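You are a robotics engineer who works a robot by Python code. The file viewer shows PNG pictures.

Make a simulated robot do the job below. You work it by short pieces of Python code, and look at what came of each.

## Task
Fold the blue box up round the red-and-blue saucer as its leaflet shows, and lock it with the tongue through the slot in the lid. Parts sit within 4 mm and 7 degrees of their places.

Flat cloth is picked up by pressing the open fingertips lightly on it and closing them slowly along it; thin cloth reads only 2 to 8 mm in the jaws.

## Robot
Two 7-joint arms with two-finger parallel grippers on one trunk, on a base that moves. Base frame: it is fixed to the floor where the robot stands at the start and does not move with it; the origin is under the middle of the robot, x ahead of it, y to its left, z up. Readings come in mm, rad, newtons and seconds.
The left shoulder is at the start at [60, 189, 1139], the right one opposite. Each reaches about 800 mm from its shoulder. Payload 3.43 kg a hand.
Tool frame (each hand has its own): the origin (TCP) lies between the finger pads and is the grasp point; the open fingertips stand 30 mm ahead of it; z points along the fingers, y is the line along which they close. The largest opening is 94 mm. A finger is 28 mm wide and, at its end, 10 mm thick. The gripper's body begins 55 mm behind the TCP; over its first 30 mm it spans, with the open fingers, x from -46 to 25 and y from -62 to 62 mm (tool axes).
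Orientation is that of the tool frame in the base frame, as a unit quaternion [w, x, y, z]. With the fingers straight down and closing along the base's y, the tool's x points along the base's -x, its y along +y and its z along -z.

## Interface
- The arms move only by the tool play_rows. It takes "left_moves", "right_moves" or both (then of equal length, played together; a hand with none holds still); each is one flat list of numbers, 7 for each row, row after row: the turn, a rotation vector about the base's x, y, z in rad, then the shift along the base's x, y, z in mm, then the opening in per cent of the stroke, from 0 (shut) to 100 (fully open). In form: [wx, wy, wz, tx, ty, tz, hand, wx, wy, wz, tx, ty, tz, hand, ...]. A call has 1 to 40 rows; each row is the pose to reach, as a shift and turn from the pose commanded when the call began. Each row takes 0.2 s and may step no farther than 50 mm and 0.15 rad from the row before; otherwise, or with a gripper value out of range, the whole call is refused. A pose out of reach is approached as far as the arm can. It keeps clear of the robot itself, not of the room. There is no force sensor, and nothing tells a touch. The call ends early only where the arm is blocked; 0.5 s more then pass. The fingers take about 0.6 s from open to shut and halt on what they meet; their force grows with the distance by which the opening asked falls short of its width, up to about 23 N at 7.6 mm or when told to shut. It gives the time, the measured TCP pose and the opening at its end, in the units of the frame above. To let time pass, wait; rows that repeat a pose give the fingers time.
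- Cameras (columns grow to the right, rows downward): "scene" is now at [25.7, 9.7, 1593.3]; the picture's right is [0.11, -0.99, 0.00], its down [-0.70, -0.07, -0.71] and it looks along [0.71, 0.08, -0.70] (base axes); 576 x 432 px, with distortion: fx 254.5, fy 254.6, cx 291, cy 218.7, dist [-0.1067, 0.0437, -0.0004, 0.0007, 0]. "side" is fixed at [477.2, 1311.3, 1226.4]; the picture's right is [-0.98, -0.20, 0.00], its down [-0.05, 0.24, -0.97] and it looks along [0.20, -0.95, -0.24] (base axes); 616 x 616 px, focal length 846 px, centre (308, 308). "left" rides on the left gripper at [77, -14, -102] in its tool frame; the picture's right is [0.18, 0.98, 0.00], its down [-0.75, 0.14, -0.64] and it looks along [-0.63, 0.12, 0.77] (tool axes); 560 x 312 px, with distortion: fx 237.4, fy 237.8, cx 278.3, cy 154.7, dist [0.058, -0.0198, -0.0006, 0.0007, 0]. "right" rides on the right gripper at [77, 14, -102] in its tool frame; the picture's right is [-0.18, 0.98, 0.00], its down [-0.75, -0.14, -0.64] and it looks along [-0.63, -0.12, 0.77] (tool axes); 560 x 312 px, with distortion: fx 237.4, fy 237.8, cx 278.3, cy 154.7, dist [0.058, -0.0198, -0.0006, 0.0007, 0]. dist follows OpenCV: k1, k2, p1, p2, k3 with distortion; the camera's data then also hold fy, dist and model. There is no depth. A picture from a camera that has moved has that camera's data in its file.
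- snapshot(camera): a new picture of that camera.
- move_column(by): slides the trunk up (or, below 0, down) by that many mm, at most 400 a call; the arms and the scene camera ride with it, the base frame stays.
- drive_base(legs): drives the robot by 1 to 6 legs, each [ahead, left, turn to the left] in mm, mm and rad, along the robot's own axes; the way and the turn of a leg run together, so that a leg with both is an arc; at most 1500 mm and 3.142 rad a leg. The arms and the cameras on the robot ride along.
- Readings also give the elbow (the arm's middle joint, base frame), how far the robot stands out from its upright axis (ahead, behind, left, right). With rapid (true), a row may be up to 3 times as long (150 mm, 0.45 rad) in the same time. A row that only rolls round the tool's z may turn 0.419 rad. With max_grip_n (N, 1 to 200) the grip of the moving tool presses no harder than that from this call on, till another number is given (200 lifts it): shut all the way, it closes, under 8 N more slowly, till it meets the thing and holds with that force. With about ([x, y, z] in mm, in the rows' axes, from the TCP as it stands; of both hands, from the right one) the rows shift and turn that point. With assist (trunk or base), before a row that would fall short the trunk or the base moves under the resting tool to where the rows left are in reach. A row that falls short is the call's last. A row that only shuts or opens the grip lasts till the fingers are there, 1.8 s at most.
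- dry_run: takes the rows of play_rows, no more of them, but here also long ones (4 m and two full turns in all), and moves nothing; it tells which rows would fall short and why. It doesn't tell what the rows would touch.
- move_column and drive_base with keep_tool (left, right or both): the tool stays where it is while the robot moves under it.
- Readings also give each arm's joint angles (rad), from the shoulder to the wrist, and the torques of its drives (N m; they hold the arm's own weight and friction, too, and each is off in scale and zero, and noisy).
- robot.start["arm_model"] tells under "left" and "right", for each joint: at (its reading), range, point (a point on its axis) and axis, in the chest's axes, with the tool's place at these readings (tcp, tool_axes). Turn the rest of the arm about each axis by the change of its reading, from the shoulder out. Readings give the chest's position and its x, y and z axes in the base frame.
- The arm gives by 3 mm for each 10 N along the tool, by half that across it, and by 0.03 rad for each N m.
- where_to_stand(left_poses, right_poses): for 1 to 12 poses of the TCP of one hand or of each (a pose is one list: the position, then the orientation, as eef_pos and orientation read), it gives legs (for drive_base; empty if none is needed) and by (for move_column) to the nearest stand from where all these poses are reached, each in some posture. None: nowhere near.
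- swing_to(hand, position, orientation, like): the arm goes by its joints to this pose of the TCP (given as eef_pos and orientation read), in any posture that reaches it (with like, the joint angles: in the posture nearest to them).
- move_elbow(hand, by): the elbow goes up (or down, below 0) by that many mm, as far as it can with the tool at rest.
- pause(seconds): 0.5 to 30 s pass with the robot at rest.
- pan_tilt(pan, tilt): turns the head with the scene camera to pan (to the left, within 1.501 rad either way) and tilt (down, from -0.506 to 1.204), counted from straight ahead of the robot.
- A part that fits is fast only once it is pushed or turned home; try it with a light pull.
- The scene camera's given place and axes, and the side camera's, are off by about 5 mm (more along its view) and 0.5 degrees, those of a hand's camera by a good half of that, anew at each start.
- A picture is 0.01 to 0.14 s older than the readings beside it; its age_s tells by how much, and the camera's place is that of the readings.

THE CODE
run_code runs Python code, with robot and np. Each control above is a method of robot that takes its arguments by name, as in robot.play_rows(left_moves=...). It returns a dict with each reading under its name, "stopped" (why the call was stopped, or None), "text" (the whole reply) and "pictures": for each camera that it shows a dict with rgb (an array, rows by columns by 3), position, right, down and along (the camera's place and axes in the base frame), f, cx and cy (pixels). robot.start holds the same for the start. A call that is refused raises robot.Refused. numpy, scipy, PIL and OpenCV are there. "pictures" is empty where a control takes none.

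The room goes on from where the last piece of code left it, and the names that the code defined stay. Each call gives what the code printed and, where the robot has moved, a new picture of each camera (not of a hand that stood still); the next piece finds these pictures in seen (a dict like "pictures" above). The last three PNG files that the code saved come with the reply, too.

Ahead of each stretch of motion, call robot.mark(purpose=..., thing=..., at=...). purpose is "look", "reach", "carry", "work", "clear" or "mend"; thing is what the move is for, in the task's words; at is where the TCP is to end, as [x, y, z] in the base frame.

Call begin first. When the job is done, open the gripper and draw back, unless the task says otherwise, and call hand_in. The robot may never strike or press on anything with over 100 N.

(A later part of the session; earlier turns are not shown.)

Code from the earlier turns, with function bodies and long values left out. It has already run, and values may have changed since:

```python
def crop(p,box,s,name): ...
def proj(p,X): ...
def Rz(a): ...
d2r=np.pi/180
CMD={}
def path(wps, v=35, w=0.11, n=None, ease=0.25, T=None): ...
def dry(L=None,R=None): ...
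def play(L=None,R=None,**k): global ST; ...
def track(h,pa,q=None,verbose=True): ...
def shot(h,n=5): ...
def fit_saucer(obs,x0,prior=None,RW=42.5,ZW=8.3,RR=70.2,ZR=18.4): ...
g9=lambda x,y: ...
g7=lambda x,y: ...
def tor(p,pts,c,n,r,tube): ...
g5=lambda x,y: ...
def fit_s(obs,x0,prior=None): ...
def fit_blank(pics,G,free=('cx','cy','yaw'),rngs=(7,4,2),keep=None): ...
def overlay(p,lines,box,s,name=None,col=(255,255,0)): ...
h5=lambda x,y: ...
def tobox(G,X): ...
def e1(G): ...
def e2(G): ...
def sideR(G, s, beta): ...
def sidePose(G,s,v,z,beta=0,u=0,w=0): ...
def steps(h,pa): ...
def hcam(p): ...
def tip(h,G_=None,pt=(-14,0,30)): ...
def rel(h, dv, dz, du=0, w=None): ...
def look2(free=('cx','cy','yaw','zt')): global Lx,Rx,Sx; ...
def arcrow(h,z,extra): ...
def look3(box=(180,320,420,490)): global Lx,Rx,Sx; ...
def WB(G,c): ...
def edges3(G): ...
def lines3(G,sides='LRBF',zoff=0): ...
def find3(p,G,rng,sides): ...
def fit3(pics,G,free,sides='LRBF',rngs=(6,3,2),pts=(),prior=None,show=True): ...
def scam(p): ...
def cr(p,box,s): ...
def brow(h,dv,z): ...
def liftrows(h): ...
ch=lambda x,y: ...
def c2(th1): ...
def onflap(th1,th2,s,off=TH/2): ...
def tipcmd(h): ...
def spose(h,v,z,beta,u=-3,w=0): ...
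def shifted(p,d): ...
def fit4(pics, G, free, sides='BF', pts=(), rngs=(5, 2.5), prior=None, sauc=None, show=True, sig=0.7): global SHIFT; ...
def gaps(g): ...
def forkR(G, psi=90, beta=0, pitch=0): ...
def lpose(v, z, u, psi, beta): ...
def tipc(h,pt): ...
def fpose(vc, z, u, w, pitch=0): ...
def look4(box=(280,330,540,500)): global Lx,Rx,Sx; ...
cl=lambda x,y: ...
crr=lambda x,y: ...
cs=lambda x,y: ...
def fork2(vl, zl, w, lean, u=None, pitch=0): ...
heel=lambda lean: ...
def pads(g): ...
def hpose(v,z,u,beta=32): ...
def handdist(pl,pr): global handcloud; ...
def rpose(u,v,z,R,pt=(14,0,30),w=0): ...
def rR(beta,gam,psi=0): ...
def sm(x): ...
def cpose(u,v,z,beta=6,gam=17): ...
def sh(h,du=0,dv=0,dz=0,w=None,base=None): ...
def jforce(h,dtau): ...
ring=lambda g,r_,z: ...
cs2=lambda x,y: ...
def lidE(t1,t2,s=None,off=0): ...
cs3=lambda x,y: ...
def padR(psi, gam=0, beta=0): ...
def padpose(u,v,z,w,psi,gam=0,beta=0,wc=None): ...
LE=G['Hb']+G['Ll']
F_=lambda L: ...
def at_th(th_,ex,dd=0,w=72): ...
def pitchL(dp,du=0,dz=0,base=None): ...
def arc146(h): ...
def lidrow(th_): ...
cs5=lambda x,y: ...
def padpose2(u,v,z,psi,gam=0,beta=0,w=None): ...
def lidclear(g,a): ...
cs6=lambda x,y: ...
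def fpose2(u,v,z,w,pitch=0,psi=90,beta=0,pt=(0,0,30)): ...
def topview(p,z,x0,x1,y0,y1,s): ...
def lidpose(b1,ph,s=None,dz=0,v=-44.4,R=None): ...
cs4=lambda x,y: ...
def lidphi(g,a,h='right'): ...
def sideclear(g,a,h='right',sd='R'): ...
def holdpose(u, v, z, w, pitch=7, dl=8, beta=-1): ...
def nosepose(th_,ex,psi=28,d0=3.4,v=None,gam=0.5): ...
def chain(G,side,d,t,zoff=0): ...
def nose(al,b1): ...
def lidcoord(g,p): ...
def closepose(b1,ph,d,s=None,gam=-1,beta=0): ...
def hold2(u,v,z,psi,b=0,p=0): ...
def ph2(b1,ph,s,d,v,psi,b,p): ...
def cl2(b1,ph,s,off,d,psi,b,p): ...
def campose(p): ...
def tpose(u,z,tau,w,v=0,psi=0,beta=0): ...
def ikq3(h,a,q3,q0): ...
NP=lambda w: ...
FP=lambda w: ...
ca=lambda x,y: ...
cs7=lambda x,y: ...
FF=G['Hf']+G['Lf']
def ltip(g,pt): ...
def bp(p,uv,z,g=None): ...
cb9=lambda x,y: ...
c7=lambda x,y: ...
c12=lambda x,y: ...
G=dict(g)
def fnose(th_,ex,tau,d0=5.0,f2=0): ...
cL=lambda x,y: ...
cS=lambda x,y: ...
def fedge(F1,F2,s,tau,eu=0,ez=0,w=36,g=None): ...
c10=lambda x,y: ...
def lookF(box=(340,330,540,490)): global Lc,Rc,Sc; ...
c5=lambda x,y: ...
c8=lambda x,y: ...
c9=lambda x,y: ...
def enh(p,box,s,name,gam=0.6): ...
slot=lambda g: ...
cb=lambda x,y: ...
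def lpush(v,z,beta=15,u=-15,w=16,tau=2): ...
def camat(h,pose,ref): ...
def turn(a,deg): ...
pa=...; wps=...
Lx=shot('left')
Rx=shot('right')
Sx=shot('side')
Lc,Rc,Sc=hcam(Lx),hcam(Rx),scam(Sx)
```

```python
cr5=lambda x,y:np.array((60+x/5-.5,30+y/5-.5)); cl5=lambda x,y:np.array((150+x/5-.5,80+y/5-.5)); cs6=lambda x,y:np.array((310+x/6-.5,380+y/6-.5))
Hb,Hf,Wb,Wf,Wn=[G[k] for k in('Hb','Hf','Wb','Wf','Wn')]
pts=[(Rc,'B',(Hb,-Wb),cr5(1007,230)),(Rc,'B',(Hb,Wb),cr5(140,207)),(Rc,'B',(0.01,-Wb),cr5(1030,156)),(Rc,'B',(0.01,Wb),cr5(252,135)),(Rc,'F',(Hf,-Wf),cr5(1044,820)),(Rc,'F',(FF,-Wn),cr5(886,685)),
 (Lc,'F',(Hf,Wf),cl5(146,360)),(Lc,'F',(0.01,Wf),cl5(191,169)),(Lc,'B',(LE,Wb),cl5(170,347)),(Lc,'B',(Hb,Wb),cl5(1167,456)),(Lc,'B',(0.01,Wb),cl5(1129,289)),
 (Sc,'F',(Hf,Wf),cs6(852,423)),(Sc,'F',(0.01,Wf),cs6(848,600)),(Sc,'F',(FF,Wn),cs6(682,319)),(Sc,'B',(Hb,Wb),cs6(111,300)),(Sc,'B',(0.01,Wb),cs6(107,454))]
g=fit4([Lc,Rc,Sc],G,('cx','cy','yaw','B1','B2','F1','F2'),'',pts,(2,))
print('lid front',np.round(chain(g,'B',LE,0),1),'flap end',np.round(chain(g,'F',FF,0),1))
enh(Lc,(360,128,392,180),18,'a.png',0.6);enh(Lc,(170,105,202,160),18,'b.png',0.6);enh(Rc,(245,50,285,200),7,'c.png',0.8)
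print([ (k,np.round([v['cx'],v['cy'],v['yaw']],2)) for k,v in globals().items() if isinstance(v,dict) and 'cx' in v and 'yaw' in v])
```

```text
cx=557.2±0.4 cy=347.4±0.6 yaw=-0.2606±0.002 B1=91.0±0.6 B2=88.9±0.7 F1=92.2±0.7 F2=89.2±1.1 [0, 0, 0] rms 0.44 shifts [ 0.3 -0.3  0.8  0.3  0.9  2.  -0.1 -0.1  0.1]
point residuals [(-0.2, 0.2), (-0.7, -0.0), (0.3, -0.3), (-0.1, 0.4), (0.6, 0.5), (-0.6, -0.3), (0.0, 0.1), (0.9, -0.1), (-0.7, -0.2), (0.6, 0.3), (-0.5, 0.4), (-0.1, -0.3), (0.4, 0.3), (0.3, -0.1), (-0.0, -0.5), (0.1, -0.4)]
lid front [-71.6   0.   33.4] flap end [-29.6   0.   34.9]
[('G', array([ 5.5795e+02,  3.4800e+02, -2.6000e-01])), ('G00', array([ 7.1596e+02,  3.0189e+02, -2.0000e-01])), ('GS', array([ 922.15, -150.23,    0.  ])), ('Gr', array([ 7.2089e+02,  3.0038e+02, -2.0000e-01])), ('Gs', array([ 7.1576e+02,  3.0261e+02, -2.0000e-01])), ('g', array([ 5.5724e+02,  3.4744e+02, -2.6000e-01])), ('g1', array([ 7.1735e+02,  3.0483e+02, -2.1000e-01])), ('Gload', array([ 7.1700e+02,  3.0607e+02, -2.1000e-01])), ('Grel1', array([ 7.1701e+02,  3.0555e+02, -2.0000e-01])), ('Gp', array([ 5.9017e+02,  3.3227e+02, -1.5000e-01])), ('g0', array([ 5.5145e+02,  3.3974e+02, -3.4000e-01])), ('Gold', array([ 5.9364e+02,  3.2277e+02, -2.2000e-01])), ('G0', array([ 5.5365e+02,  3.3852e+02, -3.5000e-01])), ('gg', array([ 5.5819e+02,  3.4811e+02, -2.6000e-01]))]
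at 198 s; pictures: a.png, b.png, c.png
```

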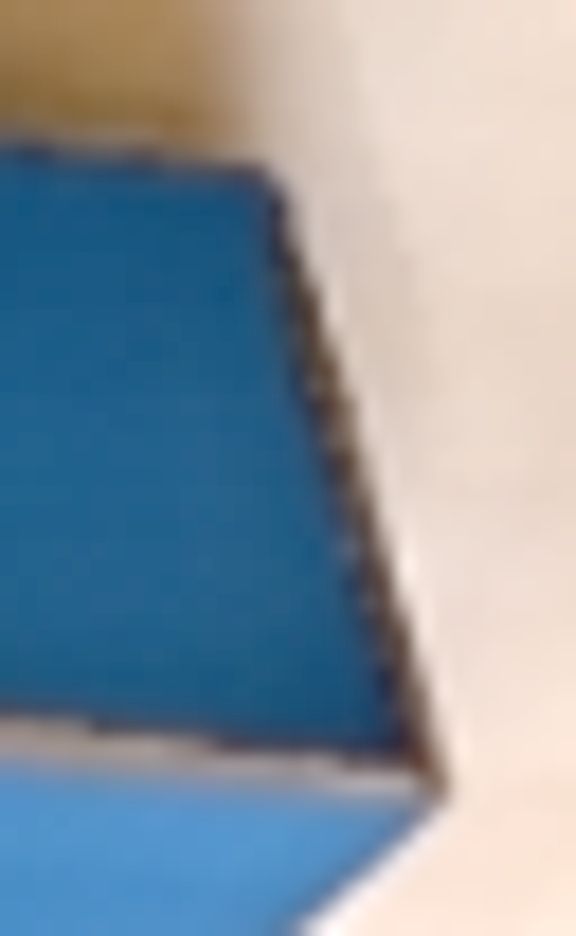

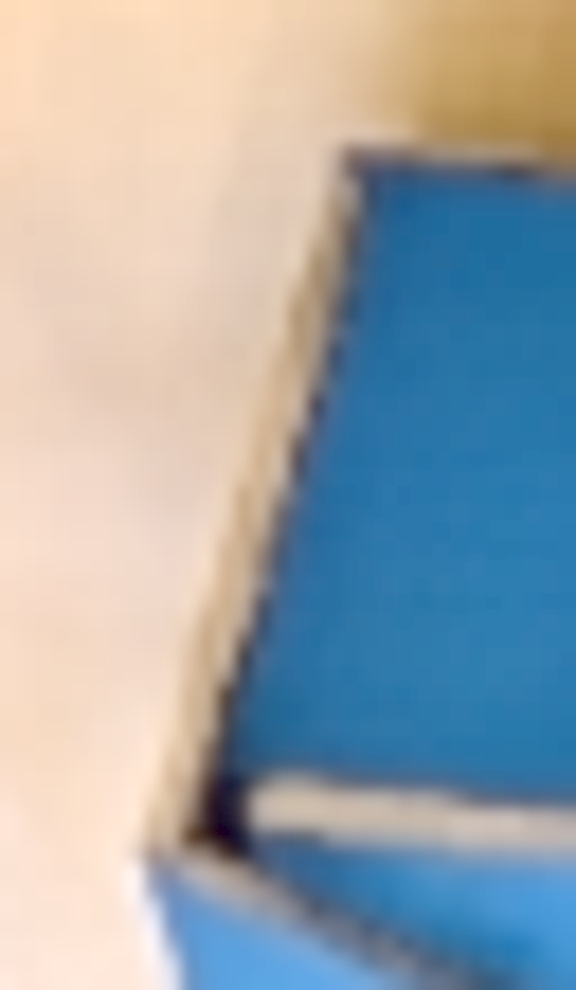

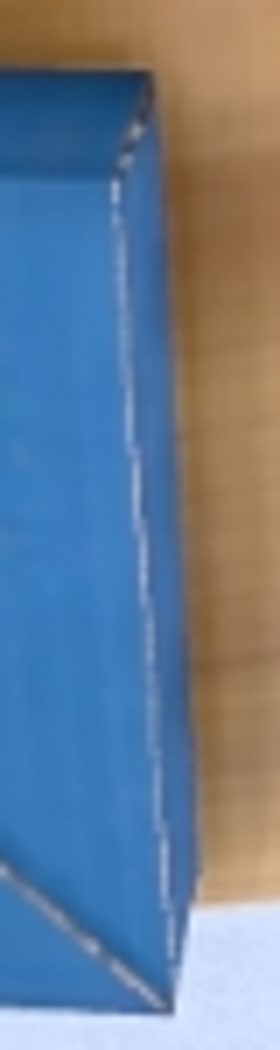

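```python
pl=path([CMD['left'],lpush(108,62,13,-20,50),lpush(125,135,6,-45,94)],T=[2,3],n=8)
pr=path([CMD['right'],sh('right',-35,-15,55,w=94)],n=8)
print(steps('left',pl),steps('right',pr),handdist(pl,pr),dry(pl,pr));track('right',pr[-1:])
robot.mark(purpose='clear',thing='blue box',at=[float(x) for x in pl[-1][0]])
play(pl,pr);Lx=shot('left');Rx=shot('right');Sx=shot('side');Lc,Rc,Sc=hcam(Lx),hcam(Rx),scam(Sx)
crop(Rc,(100,0,360,190),4,'b.png');crop(Lc,(190,0,450,190),5,'a.png');crop(Sc,(310,380,510,490),6,'c.png')
```

```text
(np.float64(20.79546682708142), np.float64(0.032426646107249726)) (np.float64(10.135672848681606), np.float64(1.957519710723483e-17)) [139. 144. 150. 156. 161. 166. 169. 170.] every row is in reach
0 [-0.2   0.53  0.32  1.44  0.13  0.82 -2.88] err 0.0 leaf 185 (13)
0 [-0.2   0.53  0.32  1.44  0.13  0.82 -2.88] err 0.0 leaf 185 (13)
min leaf 185 max err 0.0
left t 200.7 pos [549.5 495.4 983.4] err [-0.  -2.  -1.1] rot err deg [-0.13 -0.07 -0.04] w 93.6 q [0.054, 0.712, -0.033, 1.71, 0.162, 0.761, -2.054] tau [-0.17, -13.35, -8.03, -4.45, 0.06, 0.05, -0.04]
right t 200.7 pos [561.7 227.7 996.7] err [-0.4  1.9  0.7] rot err deg [-0.11  0.19  0.09] w 92.0 q [-0.204, 0.529, 0.326, 1.445, 0.126, 0.819, -2.88] tau [0.32, -14.67, -8.98, -4.41, 0.03, 0.12, -0.01]
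at 201 s; pictures: scene, right, left, side, b.png, a.png, c.png
```

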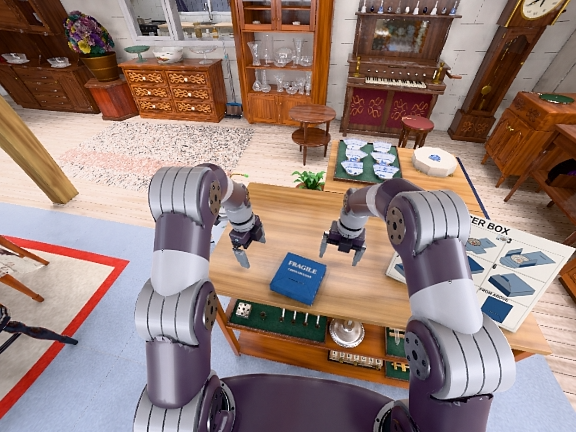

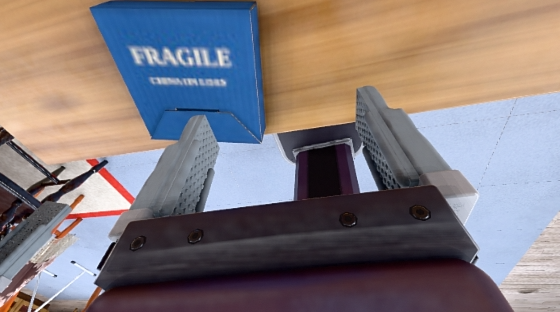

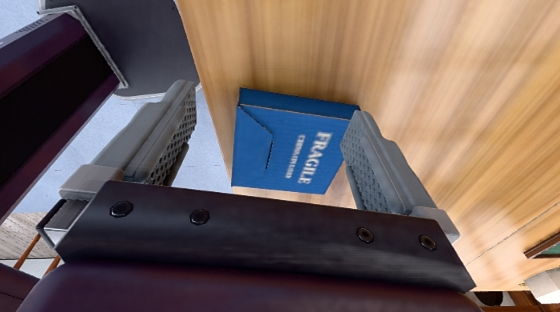

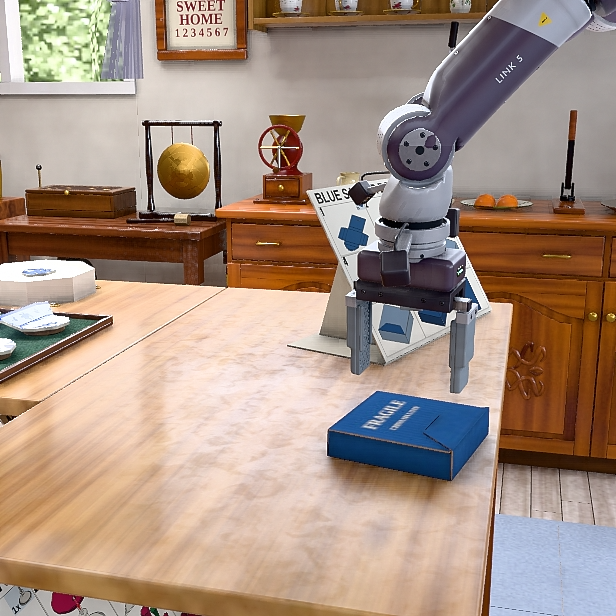

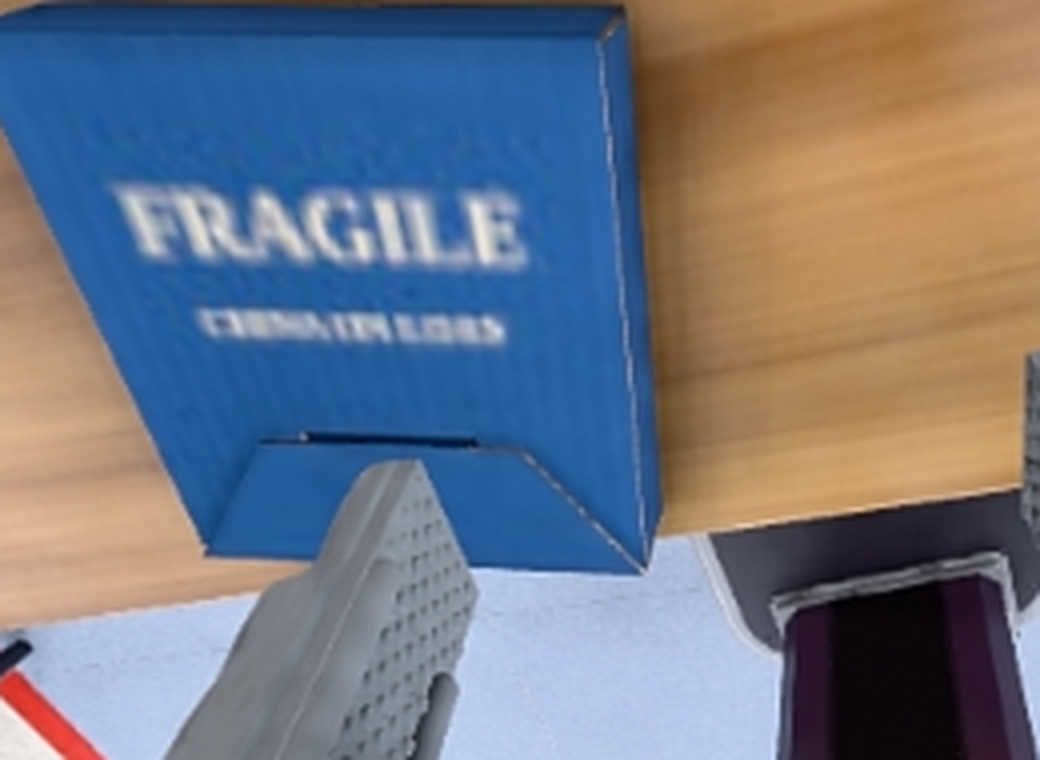

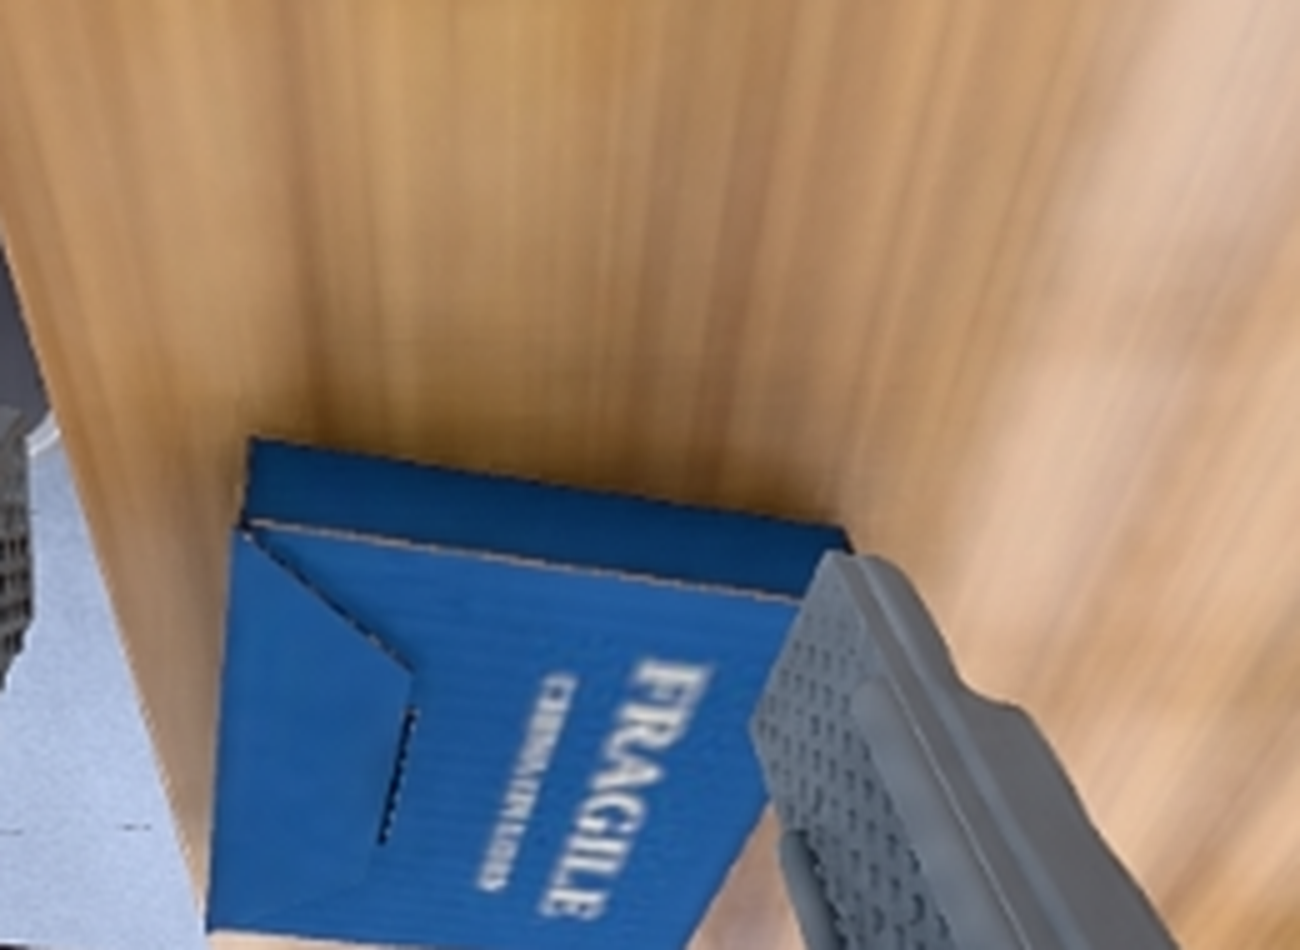

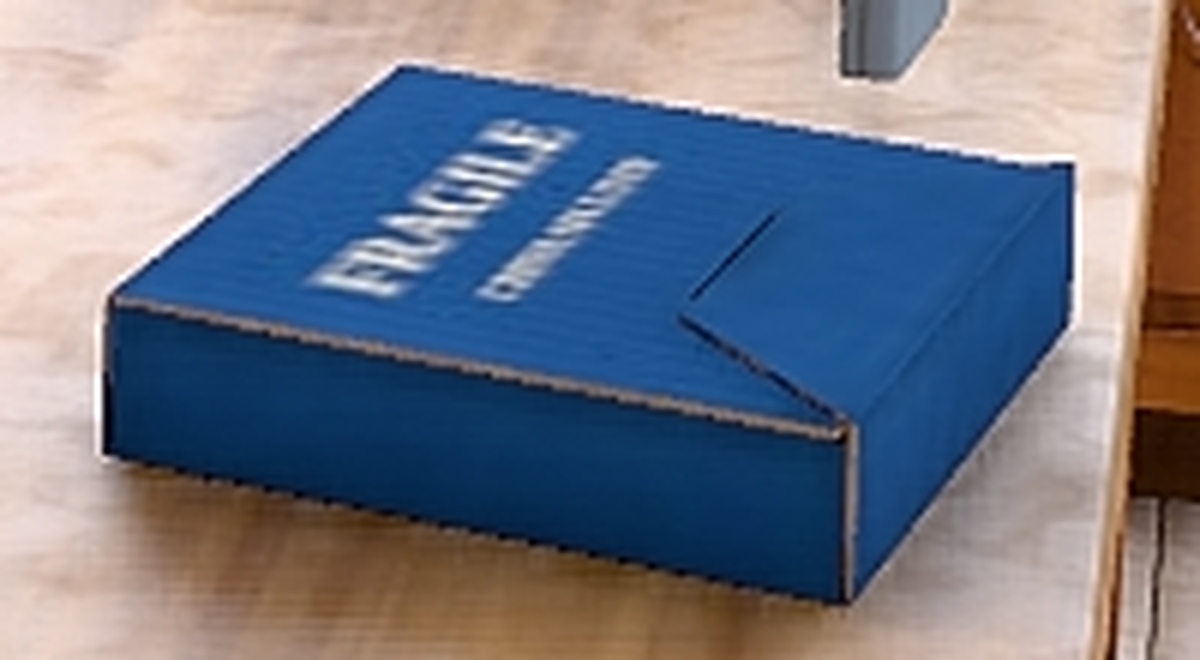

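```python
robot.pause(seconds=5)
L2_,S2_=shot('left'),shot('side')
for a,b_,bx in[(Lx,L2_,(232,85,350,190)),(Sx,S2_,(325,392,495,482))]:
    d=np.abs(a['rgb'].astype(float)-b_['rgb'])[bx[1]:bx[3],bx[0]:bx[2]].mean(2);print(d.mean().round(2),np.percentile(d,99.9).round(1))
crop(L2_,(220,70,380,200),7,'a.png');crop(S2_,(310,380,510,490),6,'c.png')
```

```text
4.82 59.0
0.88 26.6
at 206 s; pictures: scene, side, a.png, c.png
```

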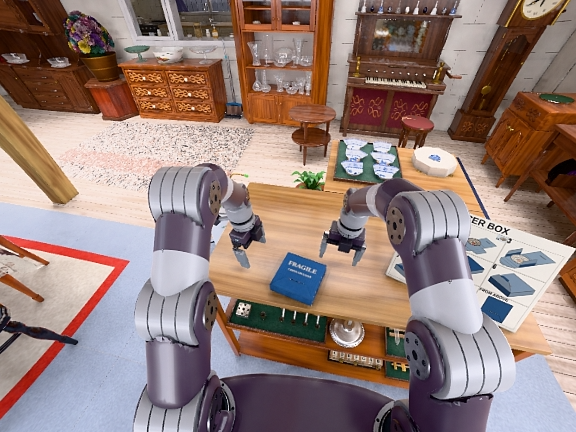

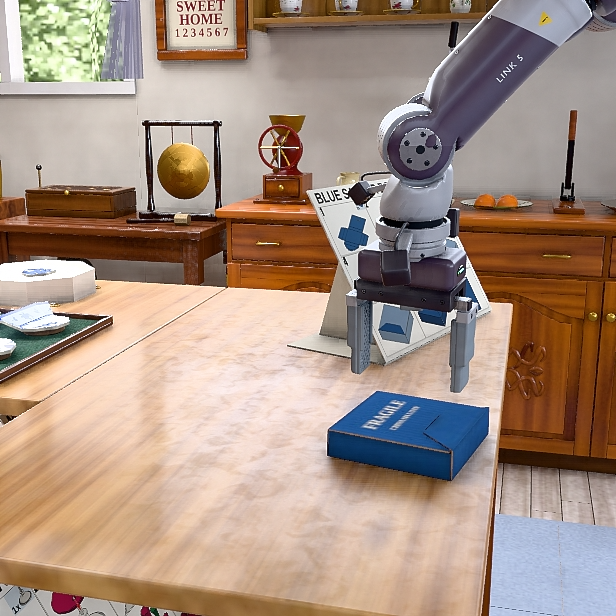

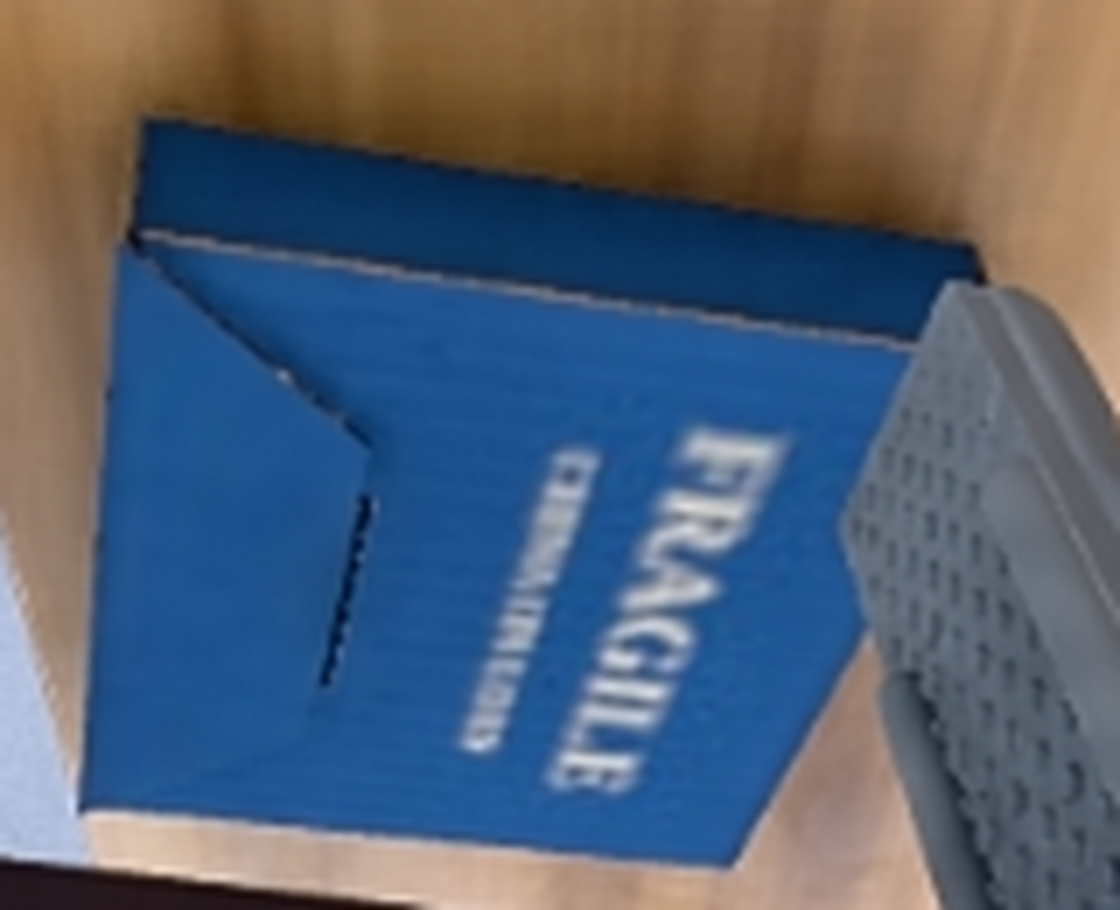

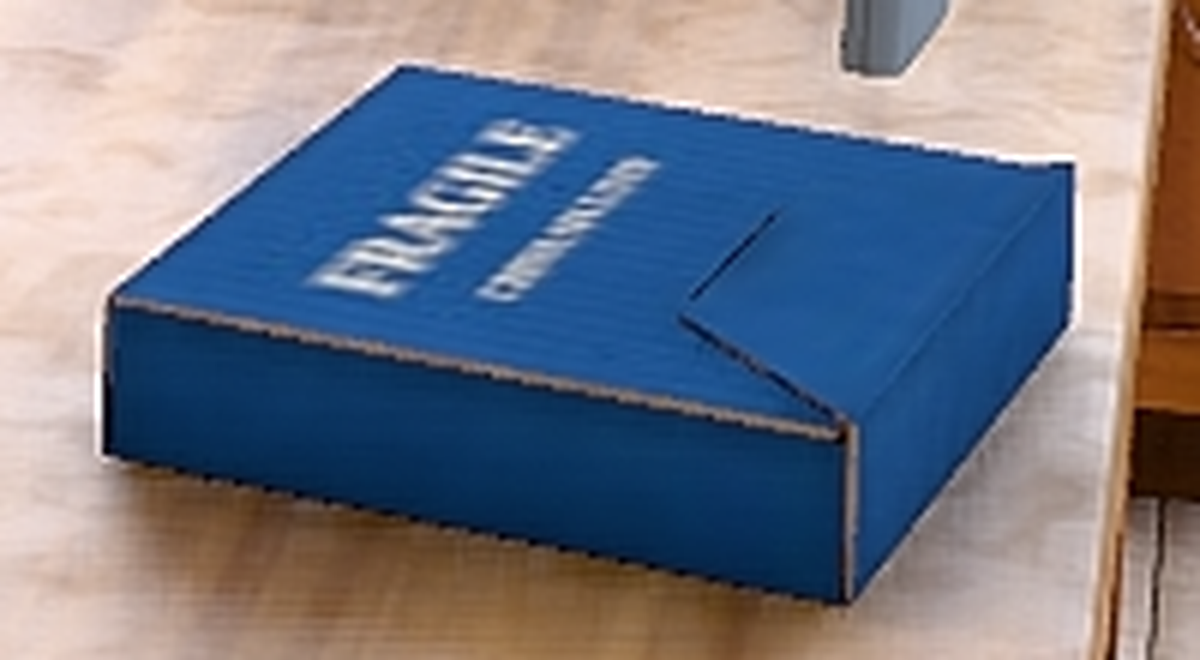

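Request:
hand_in()

```text
Handed in.
```

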